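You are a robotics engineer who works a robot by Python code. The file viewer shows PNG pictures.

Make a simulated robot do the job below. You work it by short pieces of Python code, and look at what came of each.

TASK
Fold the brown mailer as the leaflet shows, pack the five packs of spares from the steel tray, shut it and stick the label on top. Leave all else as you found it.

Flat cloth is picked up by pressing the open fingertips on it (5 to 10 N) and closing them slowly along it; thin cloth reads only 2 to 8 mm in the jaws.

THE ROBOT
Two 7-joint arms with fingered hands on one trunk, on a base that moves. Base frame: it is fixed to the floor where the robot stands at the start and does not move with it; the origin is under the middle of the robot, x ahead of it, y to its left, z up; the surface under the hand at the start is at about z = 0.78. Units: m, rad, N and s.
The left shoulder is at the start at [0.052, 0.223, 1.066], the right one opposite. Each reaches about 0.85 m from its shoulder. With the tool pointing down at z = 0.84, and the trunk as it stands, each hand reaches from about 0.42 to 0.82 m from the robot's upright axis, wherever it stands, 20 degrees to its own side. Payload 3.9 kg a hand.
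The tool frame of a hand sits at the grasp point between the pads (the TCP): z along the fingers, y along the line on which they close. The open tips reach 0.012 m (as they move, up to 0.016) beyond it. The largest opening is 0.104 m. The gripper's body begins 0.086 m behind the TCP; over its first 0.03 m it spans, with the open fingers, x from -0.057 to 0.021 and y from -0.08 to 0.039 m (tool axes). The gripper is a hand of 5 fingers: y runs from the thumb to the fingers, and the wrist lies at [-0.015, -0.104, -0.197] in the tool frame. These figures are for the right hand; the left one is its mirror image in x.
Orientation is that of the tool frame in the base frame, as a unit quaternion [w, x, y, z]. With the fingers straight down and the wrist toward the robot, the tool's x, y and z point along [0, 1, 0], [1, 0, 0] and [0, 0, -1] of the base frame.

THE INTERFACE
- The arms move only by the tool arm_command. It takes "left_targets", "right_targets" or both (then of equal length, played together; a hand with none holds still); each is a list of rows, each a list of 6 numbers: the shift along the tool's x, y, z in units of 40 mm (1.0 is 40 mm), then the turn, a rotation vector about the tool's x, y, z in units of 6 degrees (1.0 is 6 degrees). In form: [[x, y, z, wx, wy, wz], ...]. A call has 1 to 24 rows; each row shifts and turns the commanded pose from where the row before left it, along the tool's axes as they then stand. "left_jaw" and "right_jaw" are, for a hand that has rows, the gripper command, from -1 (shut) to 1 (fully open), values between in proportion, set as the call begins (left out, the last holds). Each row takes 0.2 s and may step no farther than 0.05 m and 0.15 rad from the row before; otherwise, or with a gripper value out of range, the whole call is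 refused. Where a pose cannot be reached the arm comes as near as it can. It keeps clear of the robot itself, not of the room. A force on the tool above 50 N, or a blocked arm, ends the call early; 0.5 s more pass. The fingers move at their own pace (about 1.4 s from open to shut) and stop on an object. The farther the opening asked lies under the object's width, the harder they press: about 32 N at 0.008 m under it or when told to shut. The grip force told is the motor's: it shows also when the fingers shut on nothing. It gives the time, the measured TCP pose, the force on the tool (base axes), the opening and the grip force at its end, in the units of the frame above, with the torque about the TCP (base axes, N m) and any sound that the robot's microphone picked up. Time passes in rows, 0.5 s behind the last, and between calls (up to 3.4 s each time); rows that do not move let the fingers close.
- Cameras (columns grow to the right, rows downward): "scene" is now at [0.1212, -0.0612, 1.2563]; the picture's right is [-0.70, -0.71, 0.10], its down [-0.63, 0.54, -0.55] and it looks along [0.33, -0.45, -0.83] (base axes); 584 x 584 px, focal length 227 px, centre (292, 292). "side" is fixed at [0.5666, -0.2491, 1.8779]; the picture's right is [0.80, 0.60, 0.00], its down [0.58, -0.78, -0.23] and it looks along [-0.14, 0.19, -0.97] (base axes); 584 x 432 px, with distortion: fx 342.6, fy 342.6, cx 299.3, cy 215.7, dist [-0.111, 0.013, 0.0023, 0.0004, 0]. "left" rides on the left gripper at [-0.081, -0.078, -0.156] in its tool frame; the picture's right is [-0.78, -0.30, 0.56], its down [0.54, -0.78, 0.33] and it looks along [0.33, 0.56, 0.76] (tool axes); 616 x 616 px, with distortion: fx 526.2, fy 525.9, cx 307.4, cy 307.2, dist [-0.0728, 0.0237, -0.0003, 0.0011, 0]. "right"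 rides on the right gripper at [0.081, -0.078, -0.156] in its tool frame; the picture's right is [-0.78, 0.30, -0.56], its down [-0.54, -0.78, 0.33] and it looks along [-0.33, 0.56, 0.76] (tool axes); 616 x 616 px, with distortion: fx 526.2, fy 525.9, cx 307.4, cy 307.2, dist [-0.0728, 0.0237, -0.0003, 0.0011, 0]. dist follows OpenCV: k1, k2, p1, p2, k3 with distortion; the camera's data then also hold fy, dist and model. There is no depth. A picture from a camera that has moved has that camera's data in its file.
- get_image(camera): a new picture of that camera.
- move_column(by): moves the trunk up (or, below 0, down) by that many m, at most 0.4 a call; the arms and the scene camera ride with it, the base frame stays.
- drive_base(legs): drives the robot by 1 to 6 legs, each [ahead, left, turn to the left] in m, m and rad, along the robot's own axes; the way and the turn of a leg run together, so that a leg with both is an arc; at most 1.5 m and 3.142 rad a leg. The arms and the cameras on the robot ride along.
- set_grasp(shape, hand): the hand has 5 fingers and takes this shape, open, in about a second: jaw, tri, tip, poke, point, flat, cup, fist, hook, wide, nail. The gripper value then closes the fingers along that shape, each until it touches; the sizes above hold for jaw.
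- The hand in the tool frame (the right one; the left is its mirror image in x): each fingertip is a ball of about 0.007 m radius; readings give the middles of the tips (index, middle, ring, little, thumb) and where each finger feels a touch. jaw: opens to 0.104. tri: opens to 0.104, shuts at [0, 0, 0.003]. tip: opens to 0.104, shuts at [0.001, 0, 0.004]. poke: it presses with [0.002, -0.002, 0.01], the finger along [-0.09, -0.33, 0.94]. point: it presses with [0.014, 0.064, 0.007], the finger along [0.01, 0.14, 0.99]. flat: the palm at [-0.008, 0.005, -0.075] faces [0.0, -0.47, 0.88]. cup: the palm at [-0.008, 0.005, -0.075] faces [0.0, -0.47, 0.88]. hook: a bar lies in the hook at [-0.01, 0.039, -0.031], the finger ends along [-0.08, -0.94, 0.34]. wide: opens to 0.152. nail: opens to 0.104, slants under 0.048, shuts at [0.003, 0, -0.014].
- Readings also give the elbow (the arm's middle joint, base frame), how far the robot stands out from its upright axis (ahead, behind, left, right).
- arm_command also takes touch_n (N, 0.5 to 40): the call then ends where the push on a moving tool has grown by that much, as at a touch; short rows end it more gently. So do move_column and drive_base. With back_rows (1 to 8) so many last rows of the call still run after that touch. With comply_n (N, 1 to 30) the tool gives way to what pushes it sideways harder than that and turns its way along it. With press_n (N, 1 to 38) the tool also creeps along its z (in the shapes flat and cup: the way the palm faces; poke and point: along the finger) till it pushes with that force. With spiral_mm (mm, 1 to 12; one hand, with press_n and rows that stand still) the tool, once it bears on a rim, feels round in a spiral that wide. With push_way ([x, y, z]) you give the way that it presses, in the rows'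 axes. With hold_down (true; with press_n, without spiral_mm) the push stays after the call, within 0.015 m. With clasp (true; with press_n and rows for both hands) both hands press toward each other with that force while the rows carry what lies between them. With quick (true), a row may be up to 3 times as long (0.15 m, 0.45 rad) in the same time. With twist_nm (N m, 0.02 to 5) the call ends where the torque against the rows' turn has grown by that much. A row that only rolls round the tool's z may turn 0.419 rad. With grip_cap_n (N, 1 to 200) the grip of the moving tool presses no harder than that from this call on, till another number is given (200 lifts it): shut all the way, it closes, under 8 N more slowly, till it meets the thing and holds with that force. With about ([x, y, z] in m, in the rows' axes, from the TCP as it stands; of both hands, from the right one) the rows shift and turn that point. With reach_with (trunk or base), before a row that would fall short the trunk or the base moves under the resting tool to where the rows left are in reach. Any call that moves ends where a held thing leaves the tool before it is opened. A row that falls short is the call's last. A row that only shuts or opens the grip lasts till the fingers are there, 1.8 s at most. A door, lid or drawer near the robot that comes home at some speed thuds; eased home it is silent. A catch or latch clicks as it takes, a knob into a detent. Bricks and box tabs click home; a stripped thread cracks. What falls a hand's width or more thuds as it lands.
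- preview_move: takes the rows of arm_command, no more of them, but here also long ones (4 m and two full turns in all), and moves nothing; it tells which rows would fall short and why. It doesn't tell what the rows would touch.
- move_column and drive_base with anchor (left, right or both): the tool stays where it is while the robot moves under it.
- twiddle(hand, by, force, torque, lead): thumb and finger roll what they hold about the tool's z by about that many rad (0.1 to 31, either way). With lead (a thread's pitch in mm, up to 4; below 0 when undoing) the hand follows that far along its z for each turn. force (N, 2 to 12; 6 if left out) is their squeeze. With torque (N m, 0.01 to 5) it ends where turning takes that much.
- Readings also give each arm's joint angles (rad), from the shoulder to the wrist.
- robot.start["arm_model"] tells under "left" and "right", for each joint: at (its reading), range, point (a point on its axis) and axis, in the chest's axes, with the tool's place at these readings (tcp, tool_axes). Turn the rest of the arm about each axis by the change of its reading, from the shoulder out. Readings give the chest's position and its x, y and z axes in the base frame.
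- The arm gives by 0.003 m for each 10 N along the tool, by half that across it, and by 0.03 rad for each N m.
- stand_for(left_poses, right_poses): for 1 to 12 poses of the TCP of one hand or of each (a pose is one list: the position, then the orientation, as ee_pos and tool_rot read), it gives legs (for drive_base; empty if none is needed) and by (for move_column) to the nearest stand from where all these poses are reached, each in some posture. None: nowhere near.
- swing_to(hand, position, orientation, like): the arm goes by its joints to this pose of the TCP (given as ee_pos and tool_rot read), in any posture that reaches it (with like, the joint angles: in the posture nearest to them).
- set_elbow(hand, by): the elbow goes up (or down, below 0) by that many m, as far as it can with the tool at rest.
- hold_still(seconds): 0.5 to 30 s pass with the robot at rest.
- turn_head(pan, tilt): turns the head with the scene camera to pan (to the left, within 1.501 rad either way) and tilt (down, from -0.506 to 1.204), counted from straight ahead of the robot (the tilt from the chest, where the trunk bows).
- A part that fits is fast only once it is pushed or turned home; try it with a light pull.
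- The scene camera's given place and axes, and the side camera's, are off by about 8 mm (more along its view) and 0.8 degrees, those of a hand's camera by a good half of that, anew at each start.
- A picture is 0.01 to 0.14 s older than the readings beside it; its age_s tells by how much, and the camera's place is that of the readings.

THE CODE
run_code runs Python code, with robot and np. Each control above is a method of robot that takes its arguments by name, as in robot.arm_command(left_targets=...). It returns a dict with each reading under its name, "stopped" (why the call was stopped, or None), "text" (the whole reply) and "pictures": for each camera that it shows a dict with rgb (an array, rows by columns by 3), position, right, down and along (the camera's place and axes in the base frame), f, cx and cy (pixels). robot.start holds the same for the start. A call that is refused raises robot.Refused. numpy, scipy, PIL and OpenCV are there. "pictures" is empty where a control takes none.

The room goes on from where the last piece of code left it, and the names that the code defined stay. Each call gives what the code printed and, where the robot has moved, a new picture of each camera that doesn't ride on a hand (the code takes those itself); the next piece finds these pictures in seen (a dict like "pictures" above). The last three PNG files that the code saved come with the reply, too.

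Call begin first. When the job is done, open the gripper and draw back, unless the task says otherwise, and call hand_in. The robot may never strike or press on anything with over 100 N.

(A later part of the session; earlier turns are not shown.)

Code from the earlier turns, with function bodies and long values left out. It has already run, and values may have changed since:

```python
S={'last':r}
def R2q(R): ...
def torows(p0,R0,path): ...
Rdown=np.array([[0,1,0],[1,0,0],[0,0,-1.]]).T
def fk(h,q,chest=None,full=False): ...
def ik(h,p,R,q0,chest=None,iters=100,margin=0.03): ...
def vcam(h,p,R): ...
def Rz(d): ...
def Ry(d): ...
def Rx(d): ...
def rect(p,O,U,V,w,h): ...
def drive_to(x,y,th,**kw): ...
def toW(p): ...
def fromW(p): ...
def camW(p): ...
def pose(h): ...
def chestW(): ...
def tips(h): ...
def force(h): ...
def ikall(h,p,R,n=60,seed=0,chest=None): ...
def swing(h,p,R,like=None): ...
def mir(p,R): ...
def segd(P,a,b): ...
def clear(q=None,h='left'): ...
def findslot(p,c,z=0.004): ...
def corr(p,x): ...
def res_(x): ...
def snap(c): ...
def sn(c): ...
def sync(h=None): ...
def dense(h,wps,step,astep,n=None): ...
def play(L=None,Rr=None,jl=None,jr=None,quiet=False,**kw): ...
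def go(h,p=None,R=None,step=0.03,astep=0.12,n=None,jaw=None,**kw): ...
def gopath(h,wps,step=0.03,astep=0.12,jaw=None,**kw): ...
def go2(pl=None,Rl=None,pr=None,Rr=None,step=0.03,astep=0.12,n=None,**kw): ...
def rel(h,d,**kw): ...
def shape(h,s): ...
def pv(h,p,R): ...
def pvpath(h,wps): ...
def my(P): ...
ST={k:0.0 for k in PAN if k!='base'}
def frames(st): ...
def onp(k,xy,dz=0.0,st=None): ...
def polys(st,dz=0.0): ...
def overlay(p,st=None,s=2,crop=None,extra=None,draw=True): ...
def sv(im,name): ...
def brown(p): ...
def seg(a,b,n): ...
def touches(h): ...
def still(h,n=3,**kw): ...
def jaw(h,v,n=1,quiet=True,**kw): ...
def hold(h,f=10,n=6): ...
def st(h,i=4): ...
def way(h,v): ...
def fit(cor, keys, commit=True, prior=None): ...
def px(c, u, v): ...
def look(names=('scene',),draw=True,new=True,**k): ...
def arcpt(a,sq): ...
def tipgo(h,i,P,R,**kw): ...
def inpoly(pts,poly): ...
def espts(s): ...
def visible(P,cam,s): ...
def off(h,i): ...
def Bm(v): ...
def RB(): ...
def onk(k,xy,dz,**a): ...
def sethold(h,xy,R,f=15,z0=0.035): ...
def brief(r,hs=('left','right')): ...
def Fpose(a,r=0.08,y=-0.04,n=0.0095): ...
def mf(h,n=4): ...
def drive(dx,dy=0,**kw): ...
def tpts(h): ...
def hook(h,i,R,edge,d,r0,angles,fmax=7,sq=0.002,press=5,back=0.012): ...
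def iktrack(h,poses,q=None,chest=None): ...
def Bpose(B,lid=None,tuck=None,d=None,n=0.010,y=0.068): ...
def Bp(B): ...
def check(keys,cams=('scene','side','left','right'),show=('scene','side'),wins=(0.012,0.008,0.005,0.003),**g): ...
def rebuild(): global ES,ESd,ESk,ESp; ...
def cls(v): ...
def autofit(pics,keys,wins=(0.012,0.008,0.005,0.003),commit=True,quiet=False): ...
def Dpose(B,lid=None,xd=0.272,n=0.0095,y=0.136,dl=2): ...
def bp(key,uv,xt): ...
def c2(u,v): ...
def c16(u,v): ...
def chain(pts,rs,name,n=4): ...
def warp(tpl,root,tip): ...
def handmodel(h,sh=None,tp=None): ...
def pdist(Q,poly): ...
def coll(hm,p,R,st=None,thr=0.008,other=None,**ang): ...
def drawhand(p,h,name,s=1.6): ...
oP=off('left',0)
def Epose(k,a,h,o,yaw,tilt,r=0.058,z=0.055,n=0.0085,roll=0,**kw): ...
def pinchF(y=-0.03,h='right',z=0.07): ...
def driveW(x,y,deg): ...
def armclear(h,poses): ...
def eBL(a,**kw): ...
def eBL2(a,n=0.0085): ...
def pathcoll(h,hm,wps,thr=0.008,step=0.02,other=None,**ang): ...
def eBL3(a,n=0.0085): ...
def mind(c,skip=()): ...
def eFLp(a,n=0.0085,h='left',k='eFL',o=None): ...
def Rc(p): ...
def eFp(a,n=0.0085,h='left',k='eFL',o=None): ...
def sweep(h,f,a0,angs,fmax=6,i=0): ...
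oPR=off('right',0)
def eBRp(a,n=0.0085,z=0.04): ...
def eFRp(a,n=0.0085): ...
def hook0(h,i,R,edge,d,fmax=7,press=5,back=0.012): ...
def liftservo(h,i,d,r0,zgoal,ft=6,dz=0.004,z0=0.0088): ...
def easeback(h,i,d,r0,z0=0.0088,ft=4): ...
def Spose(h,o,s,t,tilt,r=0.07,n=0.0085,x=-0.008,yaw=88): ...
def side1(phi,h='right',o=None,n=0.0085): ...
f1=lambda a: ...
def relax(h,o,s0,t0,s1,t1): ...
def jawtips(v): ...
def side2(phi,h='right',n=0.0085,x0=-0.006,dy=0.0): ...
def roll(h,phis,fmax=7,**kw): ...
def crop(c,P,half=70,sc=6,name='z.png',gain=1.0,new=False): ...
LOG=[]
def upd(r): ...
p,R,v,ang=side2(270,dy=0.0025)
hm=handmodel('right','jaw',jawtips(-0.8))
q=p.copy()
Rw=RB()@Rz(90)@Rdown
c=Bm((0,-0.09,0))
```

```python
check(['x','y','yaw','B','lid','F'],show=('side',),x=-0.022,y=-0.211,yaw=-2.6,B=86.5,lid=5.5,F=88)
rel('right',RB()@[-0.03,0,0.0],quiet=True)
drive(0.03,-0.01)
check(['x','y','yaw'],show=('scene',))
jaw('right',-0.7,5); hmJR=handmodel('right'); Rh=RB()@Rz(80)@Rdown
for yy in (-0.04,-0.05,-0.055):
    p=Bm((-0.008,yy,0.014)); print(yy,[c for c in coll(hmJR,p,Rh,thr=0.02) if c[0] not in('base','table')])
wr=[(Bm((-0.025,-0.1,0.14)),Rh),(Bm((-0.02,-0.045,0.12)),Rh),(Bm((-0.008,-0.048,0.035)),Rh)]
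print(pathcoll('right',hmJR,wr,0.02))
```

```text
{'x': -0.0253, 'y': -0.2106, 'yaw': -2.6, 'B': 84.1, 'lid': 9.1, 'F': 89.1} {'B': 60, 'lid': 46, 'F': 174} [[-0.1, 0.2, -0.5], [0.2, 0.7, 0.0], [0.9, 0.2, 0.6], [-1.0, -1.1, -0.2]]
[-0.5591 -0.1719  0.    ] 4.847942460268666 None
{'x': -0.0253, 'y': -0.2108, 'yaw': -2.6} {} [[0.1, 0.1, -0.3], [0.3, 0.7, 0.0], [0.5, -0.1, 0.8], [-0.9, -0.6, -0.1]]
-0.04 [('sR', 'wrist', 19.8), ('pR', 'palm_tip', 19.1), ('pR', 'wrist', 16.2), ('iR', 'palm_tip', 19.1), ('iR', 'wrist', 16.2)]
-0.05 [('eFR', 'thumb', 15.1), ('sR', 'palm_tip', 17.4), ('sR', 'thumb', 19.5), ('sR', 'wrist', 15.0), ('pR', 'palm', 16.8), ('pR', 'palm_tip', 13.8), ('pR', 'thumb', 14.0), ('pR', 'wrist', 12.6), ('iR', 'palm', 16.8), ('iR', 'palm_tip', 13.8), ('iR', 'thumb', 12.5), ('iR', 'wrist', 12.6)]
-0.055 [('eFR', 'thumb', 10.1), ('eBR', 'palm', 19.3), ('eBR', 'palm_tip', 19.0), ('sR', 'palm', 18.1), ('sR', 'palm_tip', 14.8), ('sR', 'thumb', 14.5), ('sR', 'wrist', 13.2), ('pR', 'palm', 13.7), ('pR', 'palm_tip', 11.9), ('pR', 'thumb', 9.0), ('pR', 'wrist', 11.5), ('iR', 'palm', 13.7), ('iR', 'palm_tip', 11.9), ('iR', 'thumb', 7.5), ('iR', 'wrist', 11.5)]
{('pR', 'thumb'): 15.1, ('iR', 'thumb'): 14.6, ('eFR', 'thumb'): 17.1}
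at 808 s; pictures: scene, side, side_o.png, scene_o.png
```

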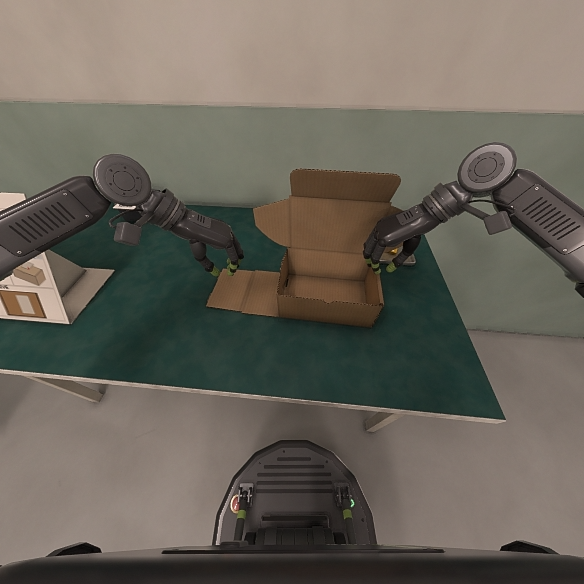

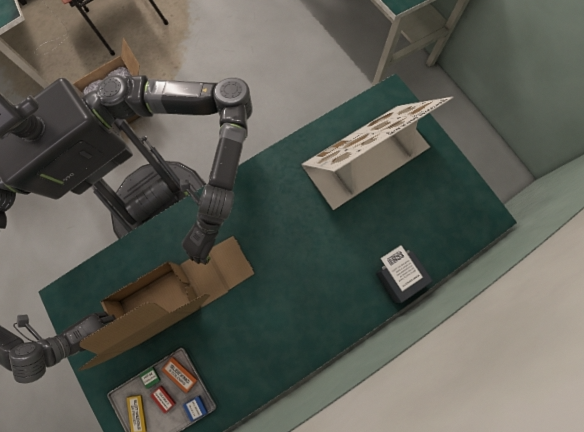

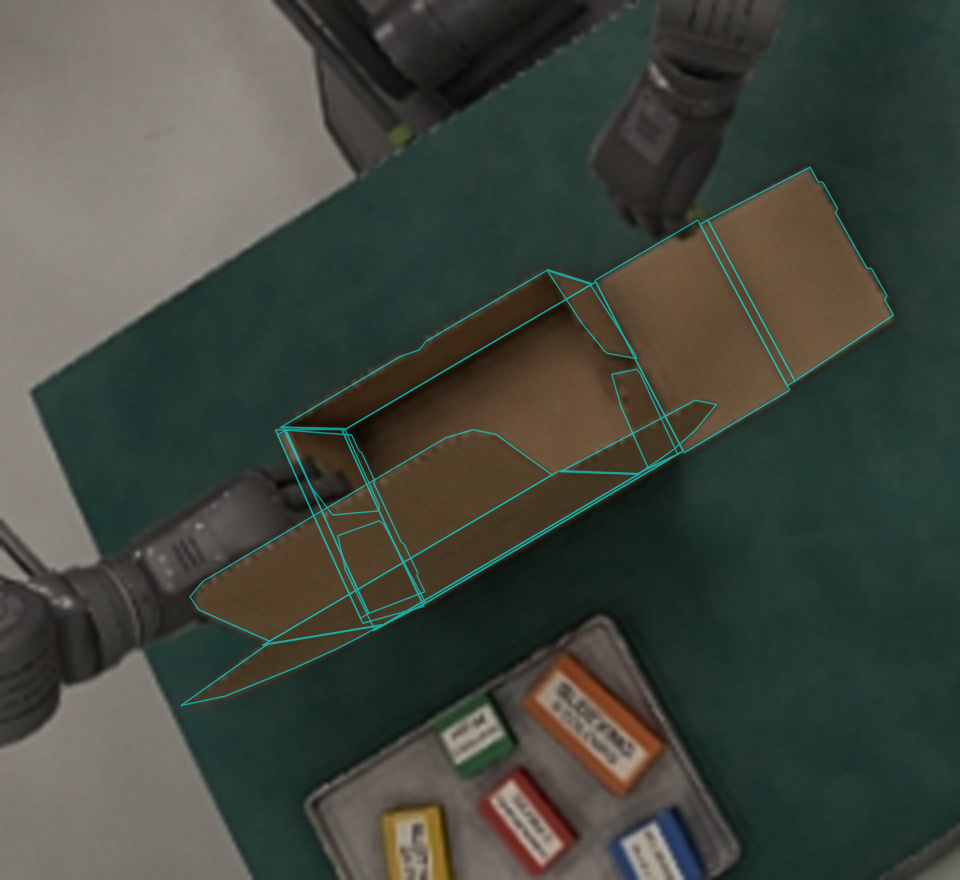

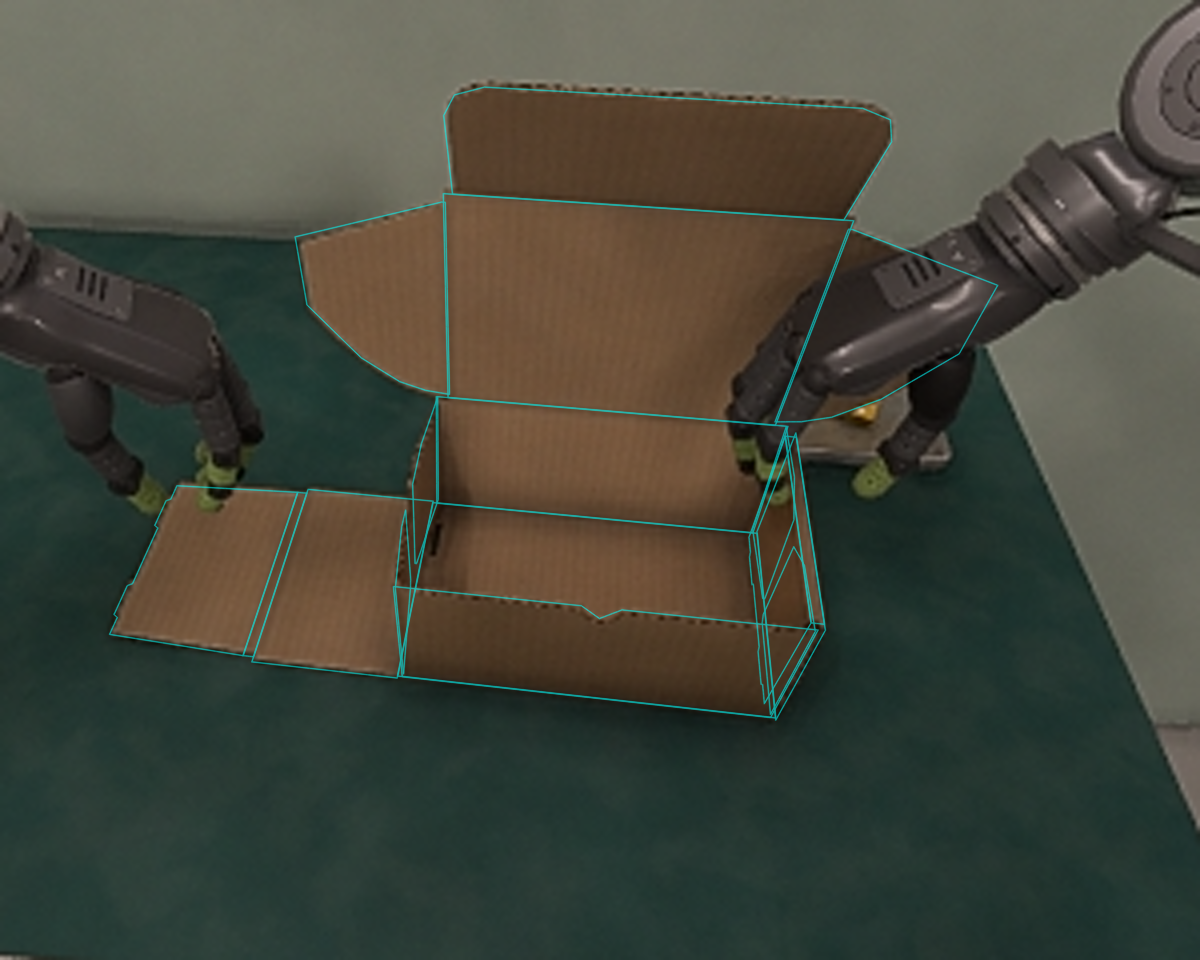

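```python
gopath('right',wr,quiet=True); sethold('right',(-0.008,-0.048),Rh,16,z0=0.03)
rel('left',(0,0.06,0),quiet=True)
shape('left','nail'); sync('left'); jaw('left',0.05,6); print(S['last']['left_fingertips'],S['last']['left_opening'])
RnL=RB()@Rz(-90)@Ry(-4)@Rdown
edge=Bm((0,0.312,0)); d=RB()@np.array([0,-1.,0])
P=edge-d*0.012; p=np.array([P[0],P[1],0.009])-RnL@off('left',4)
armclear('left',dense('left',[(p+[0,0,0.06],RnL),(p,RnL),(p+[0,-0.05,0.08],RnL)],0.05,0.3))
print(coll(handmodel('left'),p,RnL))
def side1(phi,h='right',o=None,n=0.0085,y0=68):
    s=np.interp(phi,[25,55,142,270],[0,14,90.5,90.5]); t=phi-s
    return Spose(h,oPR if o is None else o,s,t,np.interp(phi,[25,60,100,140,180,210],[-35,-35,-25,-15,-8,0]),r=np.interp(phi,[25,60,100,180,210],[0.083,0.076,0.07,0.065,0.06]),n=n,yaw=np.interp(phi,[25,100],[y0,85]))
for y0 in (68,55):
    p0,R0=side1(25,'left',oP,y0=y0)[:2]
    armclear('left',[(p0-d*0.03+[0,0,0.07],R0),(p0-d*0.03,R0)]+[side1(a,'left',oP,y0=y0)[:2] for a in (25,45,60,100,140,200)])
```

```text
t=812.9 STOP:stopped in row 7 (right hand): the force on the tool changed by as much as was asked; the  | right p=[-0.0342 -0.2571  0.0158] F=[ 0.2 -0.5  0.7] op=0.0146 g=0.1 el=[-0.24 -0.59  0.21]
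t=814.3 | right p=[-0.0337 -0.2551  0.015 ] F=[-0.1 -2.1 15.7] op=0.0159 g=0.1 el=[-0.24 -0.59  0.2 ]
[[0.0004, 0.0347, -0.0096], [0.0088, -0.003, -0.0471], [0.0246, -0.0073, -0.057], [0.0376, -0.0085, -0.0625], [-0.0003, -0.0352, -0.0105]] 0.0545
err mm, margin, leaflet [(np.float64(0.0), 0.69, 0.179), (np.float64(0.1), 0.6, 0.165), (np.float64(0.1), 0.64, 0.16), (np.float64(0.1), 0.67, 0.156), (np.float64(0.1), 0.66, 0.178), (np.float64(0.1), 0.65, 0.199)]
[('iL', 'index', 4.7), ('iL', 'index_tip', 3.0), ('iL', 'thumb_tip', 4.7), ('table', 'thumb_tip', np.float64(1.0))]
err mm, margin, leaflet [(np.float64(0.1), 0.25, 0.008), (np.float64(0.1), 0.23, 0.002), (np.float64(0.1), 0.24, 0.03), (np.float64(0.2), 0.27, 0.048), (np.float64(0.1), 0.29, 0.069), (np.float64(0.1), 0.46, 0.165), (np.float64(0.1), 0.64, 0.232), (np.float64(0.2), 0.8, 0.248)]
err mm, margin, leaflet [(np.float64(0.0), 0.21, 0.046), (np.float64(0.0), 0.16, 0.022), (np.float64(0.1), 0.18, 0.051), (np.float64(0.3), 0.24, 0.059), (np.float64(0.2), 0.28, 0.074), (np.float64(0.2), 0.46, 0.165), (np.float64(0.1), 0.64, 0.233), (np.float64(0.2), 0.8, 0.248)]
at 820 s; pictures: scene, side
```

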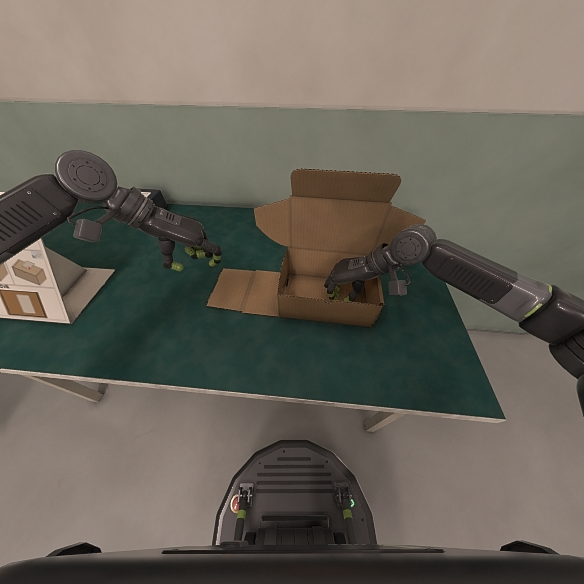

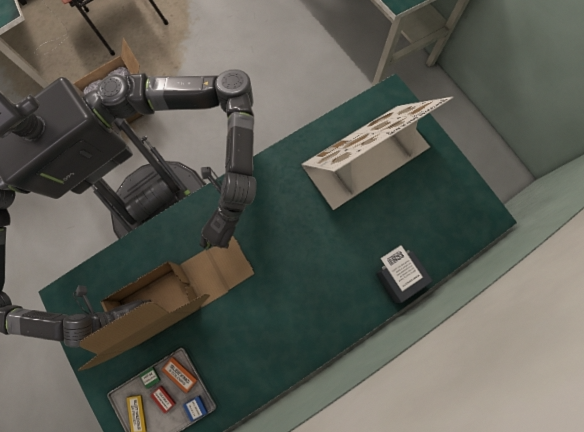

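```python
check(['x','y','yaw'],show=('scene',))
edge=Bm((0,0.312,0)); d=RB()@np.array([0,-1.,0]); RnL=RB()@Rz(-90)@Ry(-4)@Rdown
P=edge-d*0.012; tipgo('left',4,(P[0],P[1],0.05),RnL,quiet=True)
ok=hook0('left',4,RnL,edge,d,fmax=6,press=4)
if ok:
    for k in range(5):
        rel('left',(0,0,0.002),quiet=True); st('left',4)
        if tpts('left')[4] is None: ok=False; break
if ok: ok=liftservo('left',4,d,0.097,0.03)
if ok: ok=liftservo('left',4,d,0.097,0.08,ft=5.5,dz=0.006)
look(['scene','left'])
```

```text
{'x': -0.0245, 'y': -0.2101, 'yaw': -2.6} {} [[-0.2, -0.3, -0.6], [-0.2, 0.6, 0.2], [0.3, 0.3, -0.1], [0.2, -0.5, -0.3]]
t=820.6 STOP:stopped in row 2 (right hand): the held thing left the tool; the commanded pose is now the | left p=[-0.0711  0.087   0.1346] F=[-0.2 -0.4  0.6] op=0.0545 g=0.0 el=[-0.35  0.33  0.28]
t=824.5 STOP:stopped in row 9 (left hand): the force on the tool changed by as much as was asked; the c | left p=[-0.008   0.0783  0.0026] F=[-0.   0.4  0.9] op=0.0545 g=0.2 el=[-0.28  0.26  0.22]
left tcp [-0.008   0.0781  0.0021] tip [-0.0069  0.1139  0.0103] F [-0.5  0.7  4.6] left_touch: [-, -, -, -, [0.0041, -0.0318, -0.0007]] | other F [-0.6  3.1 16.3]
  along 2.2  Fz 4.6  tip-edge -0.0118 z 0.0077 left_touch: [-, -, -, -, [0.0034, -0.0327, -0.0009]]
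  along 1.8  Fz 6.5  tip-edge -0.0109 z 0.0078 left_touch: [-, -, -, -, [0.003, -0.0329, -0.0003]]
  along 3.1  Fz 5.9  tip-edge -0.0068 z 0.0092 left_touch: [-, -, -, -, [0.0038, -0.0322, -0.0003]]
  along 2.1  Fz 4.0  tip-edge -0.0041 z 0.0095 left_touch: [-, -, -, -, [0.004, -0.0313, -0.0014]]
  along 1.6  Fz 5.7  tip-edge -0.0015 z 0.0087 left_touch: [-, -, -, -, [0.003, -0.0327, -0.0009]]
  along 2.7  Fz 5.6  tip-edge -0.0015 z 0.0102 left_touch: [-, -, -, -, [0.003, -0.0322, -0.0016]]
  along 5.8  Fz 5.7  tip-edge -0.0011 z 0.0102 left_touch: [-, -, -, -, [0.0006, -0.0335, -0.0027]]
  along 7.5  Fz 6.7  tip-edge -0.0016 z 0.0102 left_touch: [-, -, -, -, [0.0008, -0.0337, -0.0023]]
left tcp [-0.0086  0.0665  0.0018] tip [-0.0072  0.1034  0.0102] F [1.8 7.7 2.9] left_touch: [-, -, -, -, [0.0019, -0.0332, -0.0033]] | other F [-0.3  1.5 14.7]
left tcp [-0.0088  0.0656  0.0028] tip [-0.0076  0.1025  0.0111] F [ 0.9  7.8 -0.6] left_touch: [-, -, -, -, [0.0032, -0.0327, -0.0014]] | other F [-0.1  1.6 15.2]
left tcp [-0.0087  0.067   0.0073] tip [-0.0077  0.1034  0.0153] F [0.8 9.1 0. ] left_touch: [-, -, -, -, [0.0029, -0.0327, -0.001]] | other F [-0.3  1.9 17.2]
left tcp [-0.0077  0.066   0.0065] tip [-0.0067  0.1025  0.0145] F [0.6 8.6 0. ] left_touch: [-, -, -, -, [0.0015, -0.0328, -0.0003]] | other F [-0.2  2.1 15. ]
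left tcp [-0.0076  0.0663  0.0077] tip [-0.0053  0.102   0.0156] F [-0.2  8.9  0.3] left_touch: [-, -, -, -, [0.003, -0.0316, -0.0018]] | other F [ 0.2  1.9 15. ]
z 0.0068 f 8.9 ft 0.5 [ 0.0035 -0.0309 -0.0021] [4]
z 0.0125 f 6.6 ft 0.7 [ 0.0035 -0.0316 -0.0022] [4]
z 0.0173 f 7.1 ft 1.1 [ 0.0043 -0.032  -0.0011] [4]
z 0.0209 f 5.4 ft 0.1 [ 0.0036 -0.0323 -0.0008] [4]
z 0.0230 f 4.5 ft 1.2 [ 0.0048 -0.0308 -0.0008] [4]
z 0.0273 f 6.7 ft 1.4 [ 0.0043 -0.0327  0.0004] [4]
z 0.0307 f 4.7 ft 1.3 [ 0.0026 -0.0329  0.    ] [4]
z 0.0359 f 5.1 ft -0.3 [ 0.0031 -0.033  -0.0012] [4]
z 0.0411 f 6.5 ft 1.7 [ 0.0026 -0.0311 -0.0022] [4]
z 0.0498 f 6.7 ft 0.6 [ 0.0029 -0.0314 -0.001 ] [4]
z 0.0540 f 6.1 ft 1.5 [ 0.0029 -0.0322 -0.0006] [4]
z 0.0592 f 4.7 ft 1.6 [ 0.0031 -0.0337 -0.0007] [4]
z 0.0634 f 5.6 ft 1.1 [ 0.0036 -0.0317 -0.0004] [4]
z 0.0682 f 4.6 ft 0.4 [ 0.0029 -0.0309 -0.001 ] [4]
z 0.0729 f 5.5 ft 1.6 [ 0.0024 -0.0321 -0.0004] [4]
z 0.0773 f 3.6 ft -0.1 None []
lost
at 845 s; pictures: scene, side, scene_o.png, left_o.png
```

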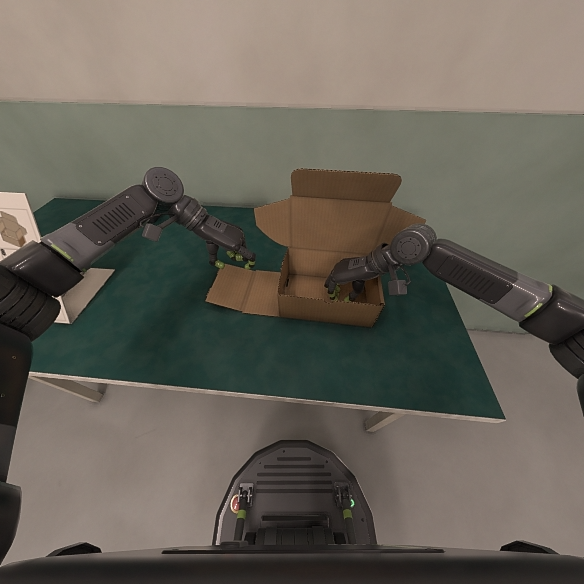

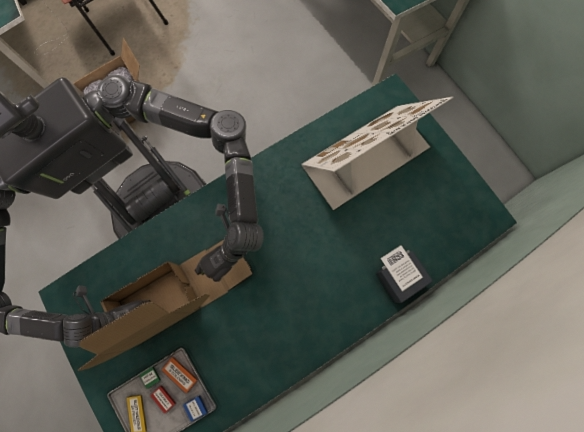

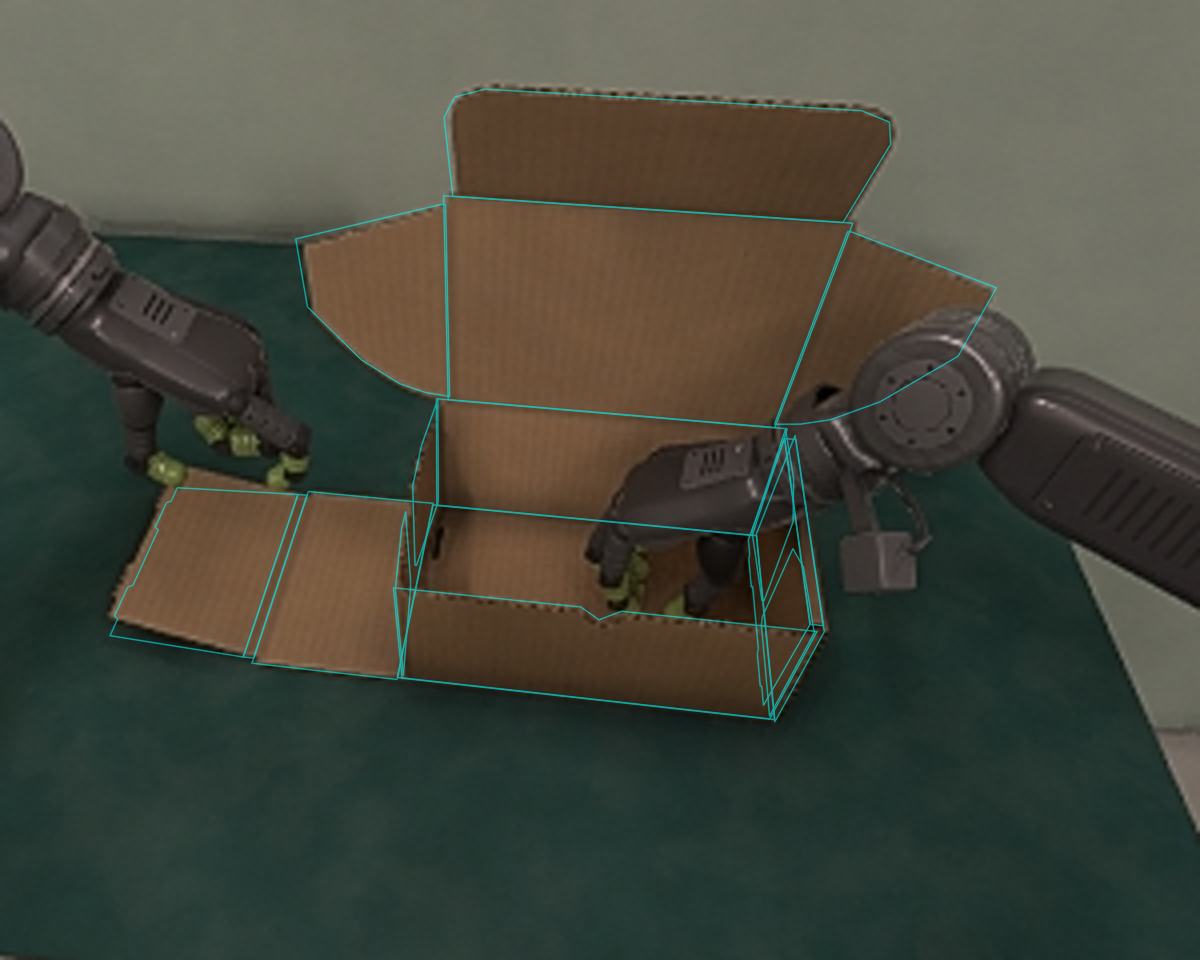

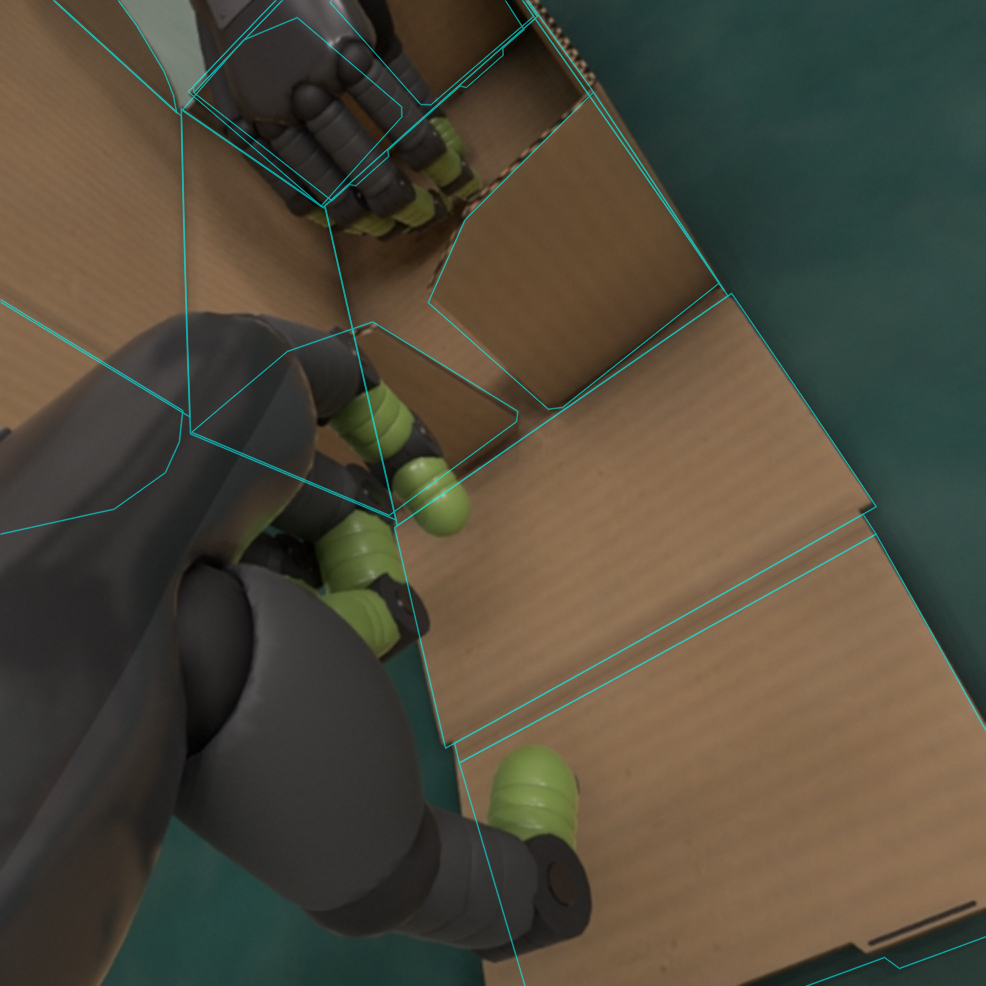

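```python
check(['x','y','yaw','sL','iL'],show=('left','scene'),pL=6,iL=6)
print(onp('iL',(0,0.312),-0.0015))
hmNL=handmodel('left'); oT=off('left',4)
def Tpose(s,t,tilt,r,n=0.0105,x=-0.004):
    ang={'sL':s,'pL':t/2,'iL':t/2}; R=RB()@Rz(-90)@Ry(tilt)@Rdown
    return onk('iL',(x,0.22+r),-n,**ang)-R@oT,R,ang
for s,t in ((0,13),(3,25),(10,38),(20,42),(40,46),(60,50),(90,52)):
  for tilt in (-20,-10,0):
    p,R,ang=Tpose(s,t,tilt,0.084); print(s,t,tilt,p.round(3),coll(hmNL,p,R,thr=0.006,**ang))
```

```text
{'x': -0.0253, 'y': -0.2108, 'yaw': -2.7, 'sL': 1.1, 'iL': 6.4} {'sL': 84, 'iL': 34} [[0.0, -0.5, -0.4], [0.4, 1.0, -0.0], [-0.1, 0.1, 0.1], [-0.3, -0.6, -0.7]]
[-0.0108  0.0986  0.0242]
0 13 -20 [-0.017  0.058  0.013] [('iL', 'thumb', 2.3), ('iL', 'thumb_tip', 1.0), ('table', 'thumb', np.float64(0.7))]
0 13 -10 [-0.017  0.059  0.007] [('iL', 'thumb', 1.1), ('iL', 'thumb_tip', 1.0), ('table', 'thumb_tip', np.float64(3.0))]
0 13 0 [-0.017  0.06   0.001] [('pL', 'index', 4.8), ('iL', 'index', -1.6), ('iL', 'index_tip', -4.0), ('iL', 'thumb', 0.0), ('iL', 'thumb_tip', 1.0), ('table', 'thumb_tip', np.float64(3.0))]
3 25 -20 [-0.017  0.053  0.041] [('iL', 'thumb', 3.8), ('iL', 'thumb_tip', 1.0)]
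3 25 -10 [-0.017  0.053  0.035] [('iL', 'thumb', 2.8), ('iL', 'thumb_tip', 1.0)]
3 25 0 [-0.017  0.054  0.029] [('iL', 'thumb', 1.7), ('iL', 'thumb_tip', 1.0)]
10 38 -20 [-0.018  0.036  0.079] [('iL', 'thumb', 5.5), ('iL', 'thumb_tip', 1.0)]
10 38 -10 [-0.018  0.036  0.073] [('iL', 'thumb', 4.7), ('iL', 'thumb_tip', 1.0)]
10 38 0 [-0.018  0.037  0.067] [('iL', 'thumb', 3.8), ('iL', 'thumb_tip', 1.0)]
20 42 -20 [-0.019  0.016  0.11 ] [('iL', 'thumb_tip', 1.0)]
20 42 -10 [-0.019  0.016  0.104] [('iL', 'thumb', 5.8), ('iL', 'thumb_tip', 1.0)]
20 42 0 [-0.019  0.017  0.098] [('iL', 'thumb', 5.1), ('iL', 'thumb_tip', 1.0)]
40 46 -20 [-0.021 -0.035  0.154] [('iL', 'thumb_tip', 1.0)]
40 46 -10 [-0.021 -0.035  0.148] [('iL', 'thumb_tip', 1.0)]
40 46 0 [-0.021 -0.034  0.142] [('iL', 'thumb_tip', 1.0)]
60 50 -20 [-0.024 -0.098  0.175] [('iL', 'thumb_tip', 1.0)]
60 50 -10 [-0.024 -0.098  0.169] [('iL', 'thumb_tip', 1.0)]
60 50 0 [-0.024 -0.097  0.163] [('iL', 'thumb_tip', 1.0)]
90 52 -20 [-0.029 -0.19   0.165] [('iL', 'thumb', 4.4), ('iL', 'thumb_tip', 1.0)]
90 52 -10 [-0.029 -0.19   0.159] [('tuck', 'wrist', 2.6), ('iL', 'thumb', 5.3), ('iL', 'thumb_tip', 1.0)]
90 52 0 [-0.029 -0.189  0.153] [('tuck', 'wrist', -6.2), ('tuck', 'wrist_tip', 4.4), ('iL', 'thumb', 6.0), ('iL', 'thumb_tip', 1.0)]
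at 845 s; pictures: left_o.png, scene_o.png
```

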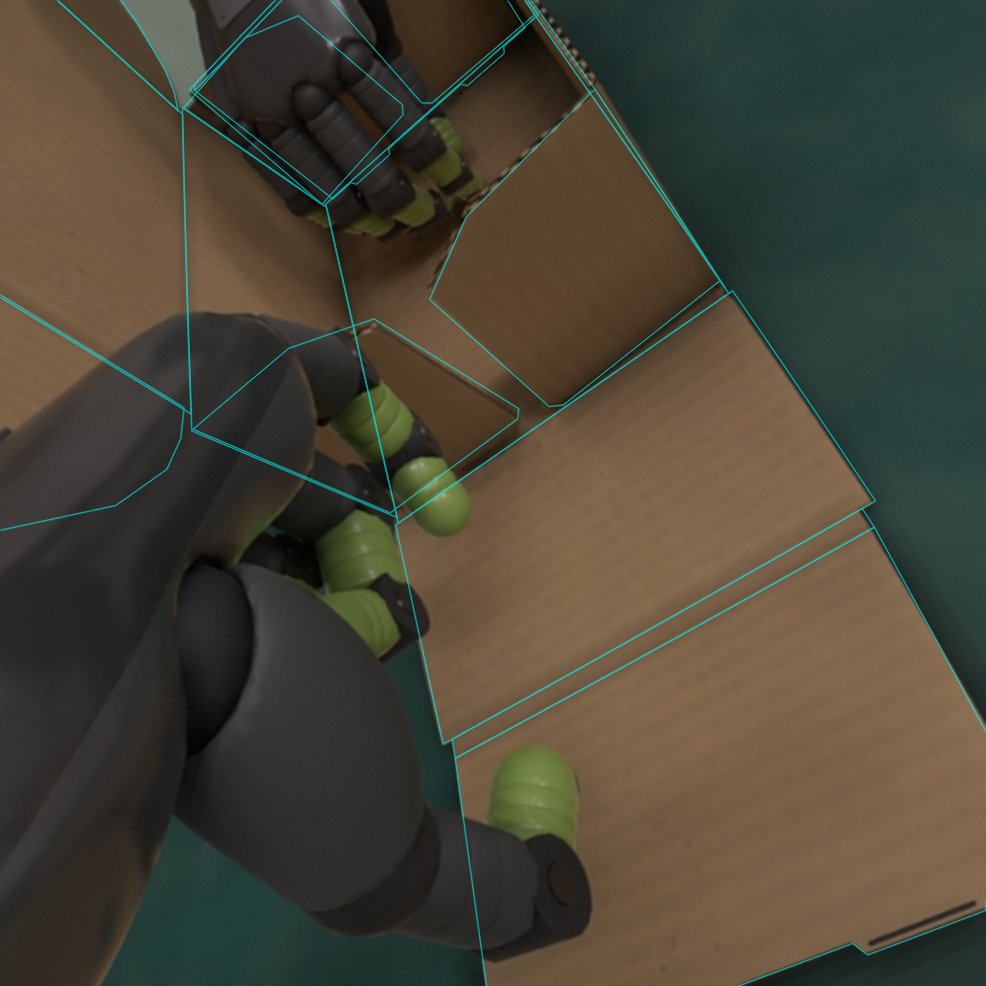

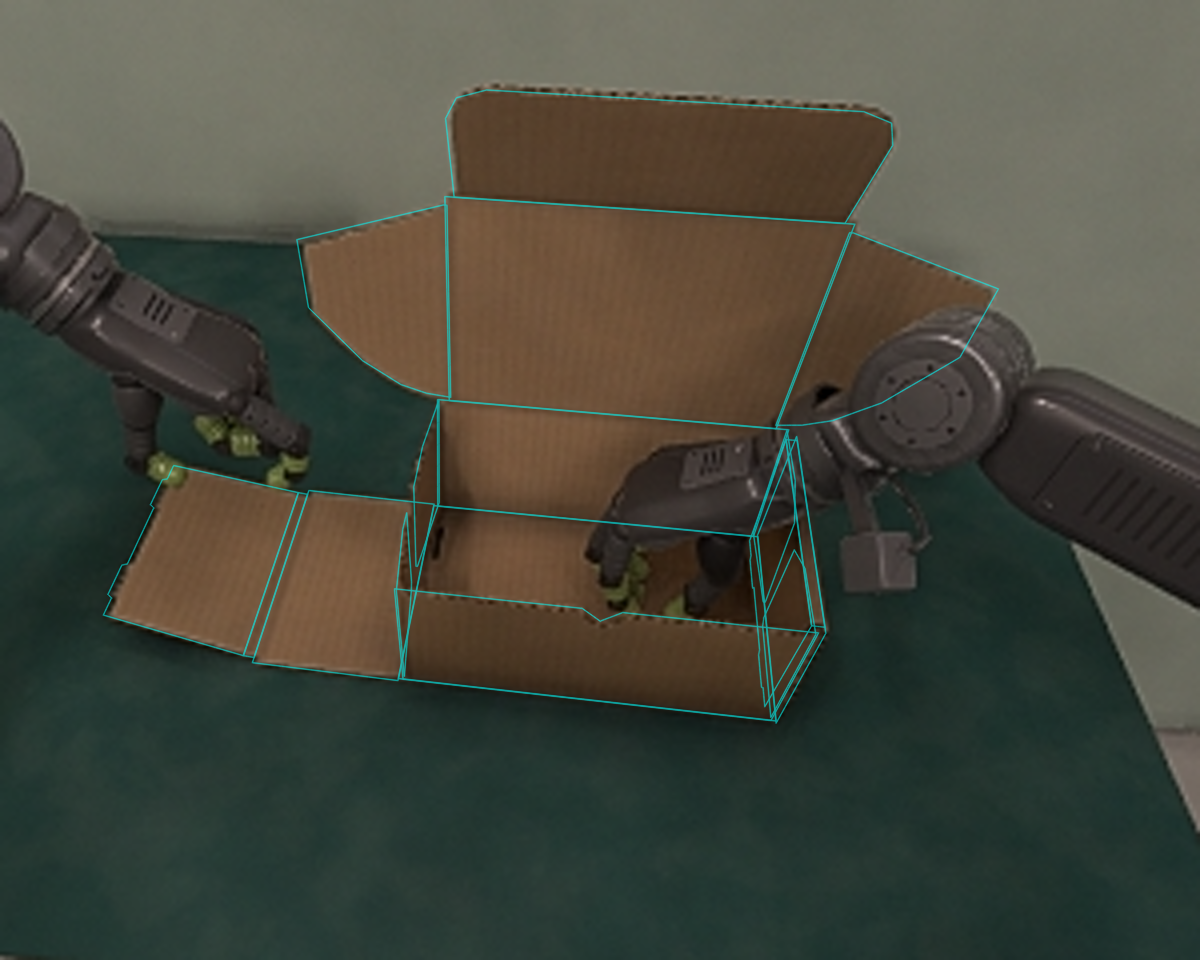

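```python
def Tpath(phi):
    s=np.interp(phi,[11,28,48,62,86,110,140],[0,3,10,20,40,60,88]); t=phi-s
    return Tpose(s,t,np.interp(phi,[11,60,140],[-10,-15,-25]),np.interp(phi,[11,50,90],[0.080,0.077,0.072]),x=np.interp(phi,[11,90],[-0.004,-0.012]))
pr,Rr_=pose('right'); hmJR=handmodel('right')
for phi in (60,86,110,125,140):
    p,R,ang=Tpath(phi); print(phi,coll(hmNL,p,R,thr=0.012,other=(hmJR,pr,Rr_),**ang))
R0=RB()@Rz(-90)@Ry(-10)@Rdown; d=RB()@np.array([0,-1.,0])
Pt=Bm((-0.004,0.328,0.0))
tipgo('left',4,Pt+[0,0,0.075],R0,quiet=True); tipgo('left',4,Pt+[0,0,0.022],R0,quiet=True)
tipgo('left',4,Pt+[0,0,0.005],R0,step=0.002,touch_n=2,quiet=True); rel('left',(0,0,0.001),quiet=True); st('left',4)
for k in range(7):
    rel('left',d*0.004,quiet=True); print(RB().T@(tips('left')[4]-Bm((0,0,0))),force('left').round(1),touches('left'))
    if -force('left')@d>3.5: break
look(['left','scene'])
```

```text
60 [('iL', 'thumb', 6.0), ('iL', 'thumb_tip', 1.0)]
86 [('iL', 'thumb', 7.0), ('iL', 'thumb_tip', 1.0)]
110 [('iL', 'middle', 11.0), ('iL', 'thumb', 6.5), ('iL', 'thumb_tip', 1.0)]
125 [('iL', 'thumb', 5.5), ('iL', 'thumb_tip', 1.0)]
140 [('iL', 'thumb', 4.1), ('iL', 'thumb_tip', 1.0)]
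t=849.0 STOP:stopped in row 7 (left hand): the force on the tool changed by as much as was asked; the c | left p=[-0.0167  0.0808  0.0039] F=[ 0.2 -0.6  1.1] op=0.0545 g=0.1 el=[-0.29  0.27  0.2 ]
left tcp [-0.0154  0.0822  0.0057] tip [-0.0134  0.1189  0.0086] F [ 0.2 -0.7  0.9] None | other F [ 0.4  0.9 16.3]
[-0.004   0.3257  0.0098] [ 1.3 -0.7 -0.3] None
[-0.0036  0.3208  0.0101] [-0.5 -0.6  0.2] None
[-0.0028  0.3166  0.0098] [0.3 0.3 0. ] None
[-0.0031  0.3124  0.0095] [-0.6  0.8  1.2] None
[-0.0032  0.3082  0.0101] [0.3 1.2 0.1] None
[-0.0036  0.3054  0.01  ] [-0.   0.3  0.1] None
[-0.0051  0.3012  0.0091] [ 0.2 -0.7  0.1] None
at 854 s; pictures: scene, side, left_o.png, scene_o.png
```

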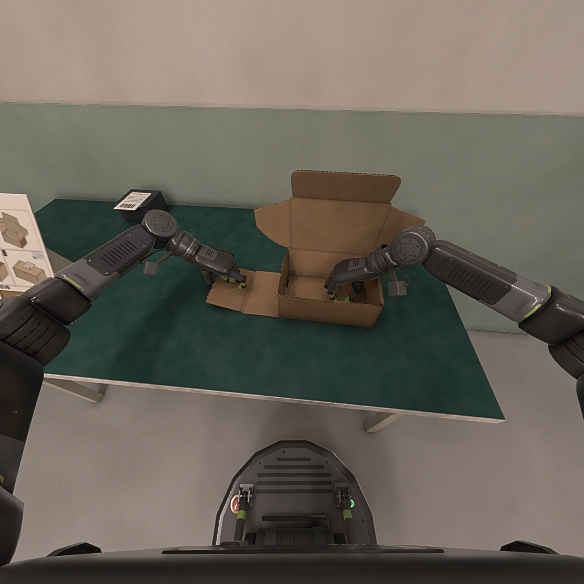

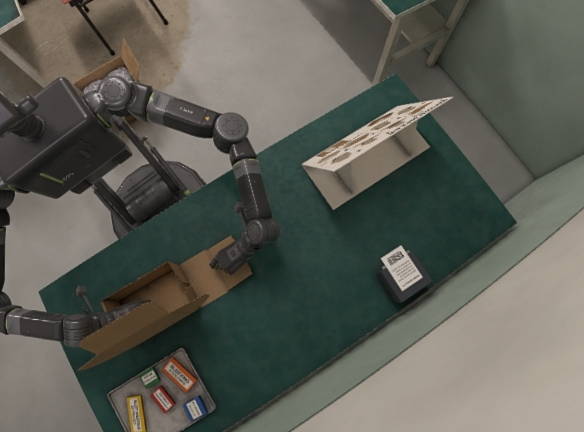

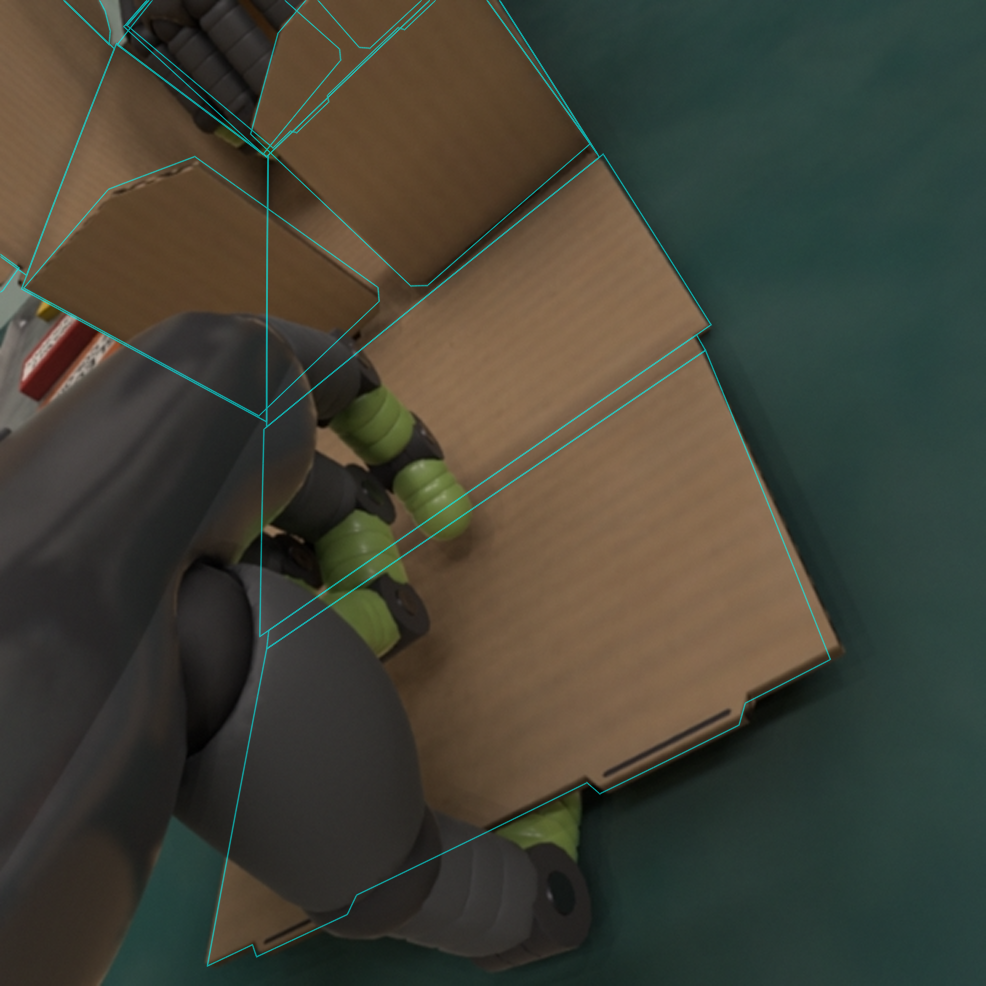

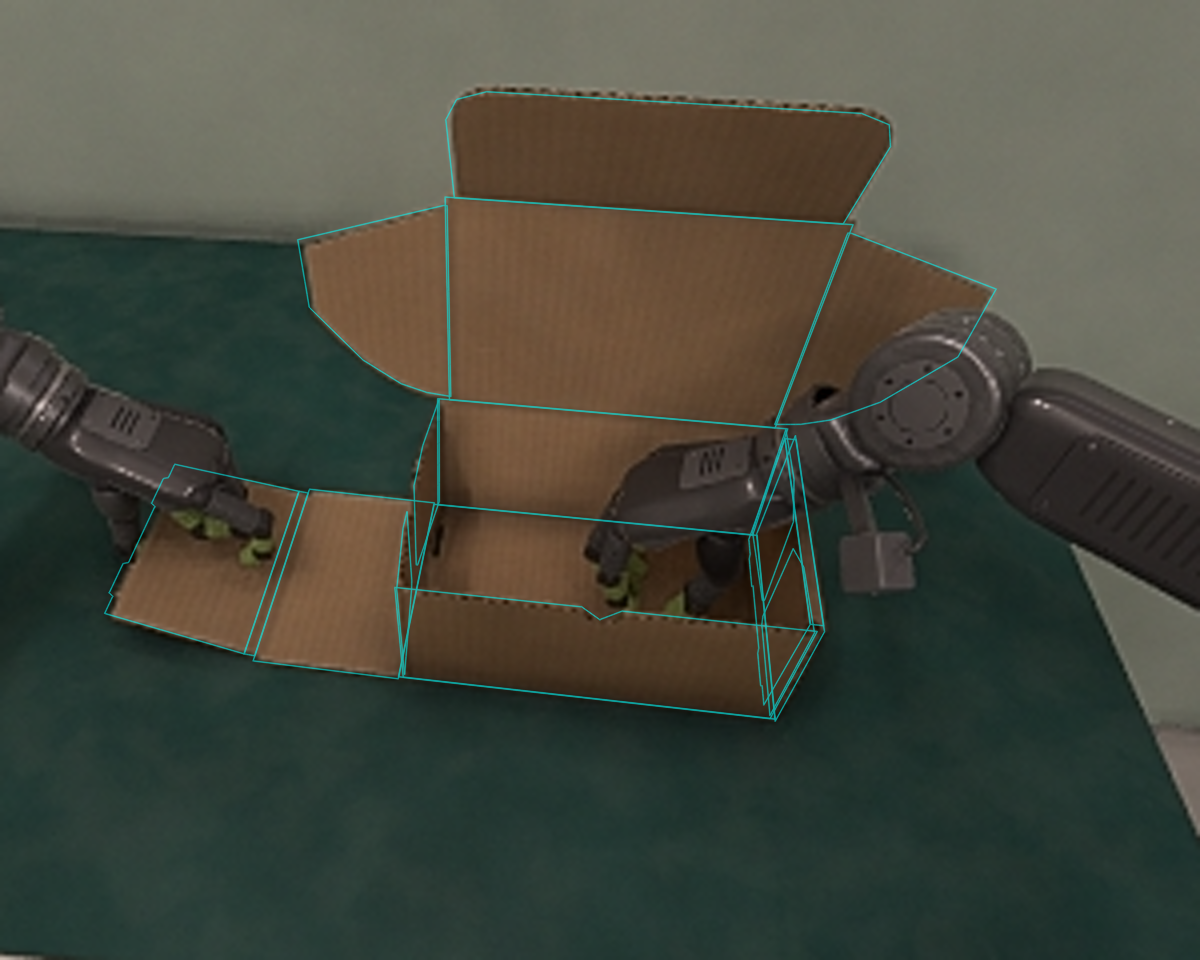

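```python
f2=lambda a: Tpath(a)[:2]
aa=sweep('left',f2,13,(22,35,48,62,80,100),fmax=6,i=4)
check(['sL','iL'],show=('left','scene'),**Tpath(aa)[2])
```

```text
22 left tcp [-0.0179  0.0523  0.0266] tip [-0.0156  0.0889  0.0287] F [-0.3  0.2 -0.9] None | other F [-1.3 -0.3 16.8]
35 left tcp [-0.0196  0.0452  0.0492] tip [-0.0182  0.0814  0.0505] F [-0.2  0.7  0.3] left_touch: [-, -, -, -, [-0.0012, -0.0302, -0.0163]] | other F [-1.1  0.9 15.5]
48 left tcp [-0.0209  0.0331  0.0718] tip [-0.019   0.0696  0.073 ] F [ 0.3  1.9 -0.1] left_touch: [-, -, -, -, [0.0003, -0.0281, -0.014]] | other F [ 1.4  1.2 16.7]
62 left tcp [-0.0239  0.0121  0.1013] tip [-0.0219  0.0486  0.1016] F [0.6 0.4 0. ] left_touch: [-, -, -, -, [0.0, -0.0281, -0.0121]] | other F [-1.4  1.9 15.4]
80 left tcp [-0.0272 -0.0232  0.1353] tip [-0.0253  0.0133  0.134 ] F [0.7 0.5 0.1] left_touch: [-, -, -, -, [0.0005, -0.028, -0.0097]] | other F [-1.4  1.1 16.7]
100 left tcp [-0.0311 -0.0657  0.1614] tip [-0.0291 -0.0293  0.1586] F [-0.3  1.1  0.3] left_touch: [-, -, -, -, [-0.0002, -0.029, -0.007]] | other F [ 1.4  2.3 14.7]
{'sL': 52.3, 'iL': 16.6} {'sL': 54, 'iL': 54} [[0.4, -0.9, -0.4], [0.5, 0.4, 0.2], [-0.1, 0.0, 2.2], [-0.2, -0.8, -1.2]]
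at 861 s; pictures: scene, side, left_o.png, scene_o.png
```

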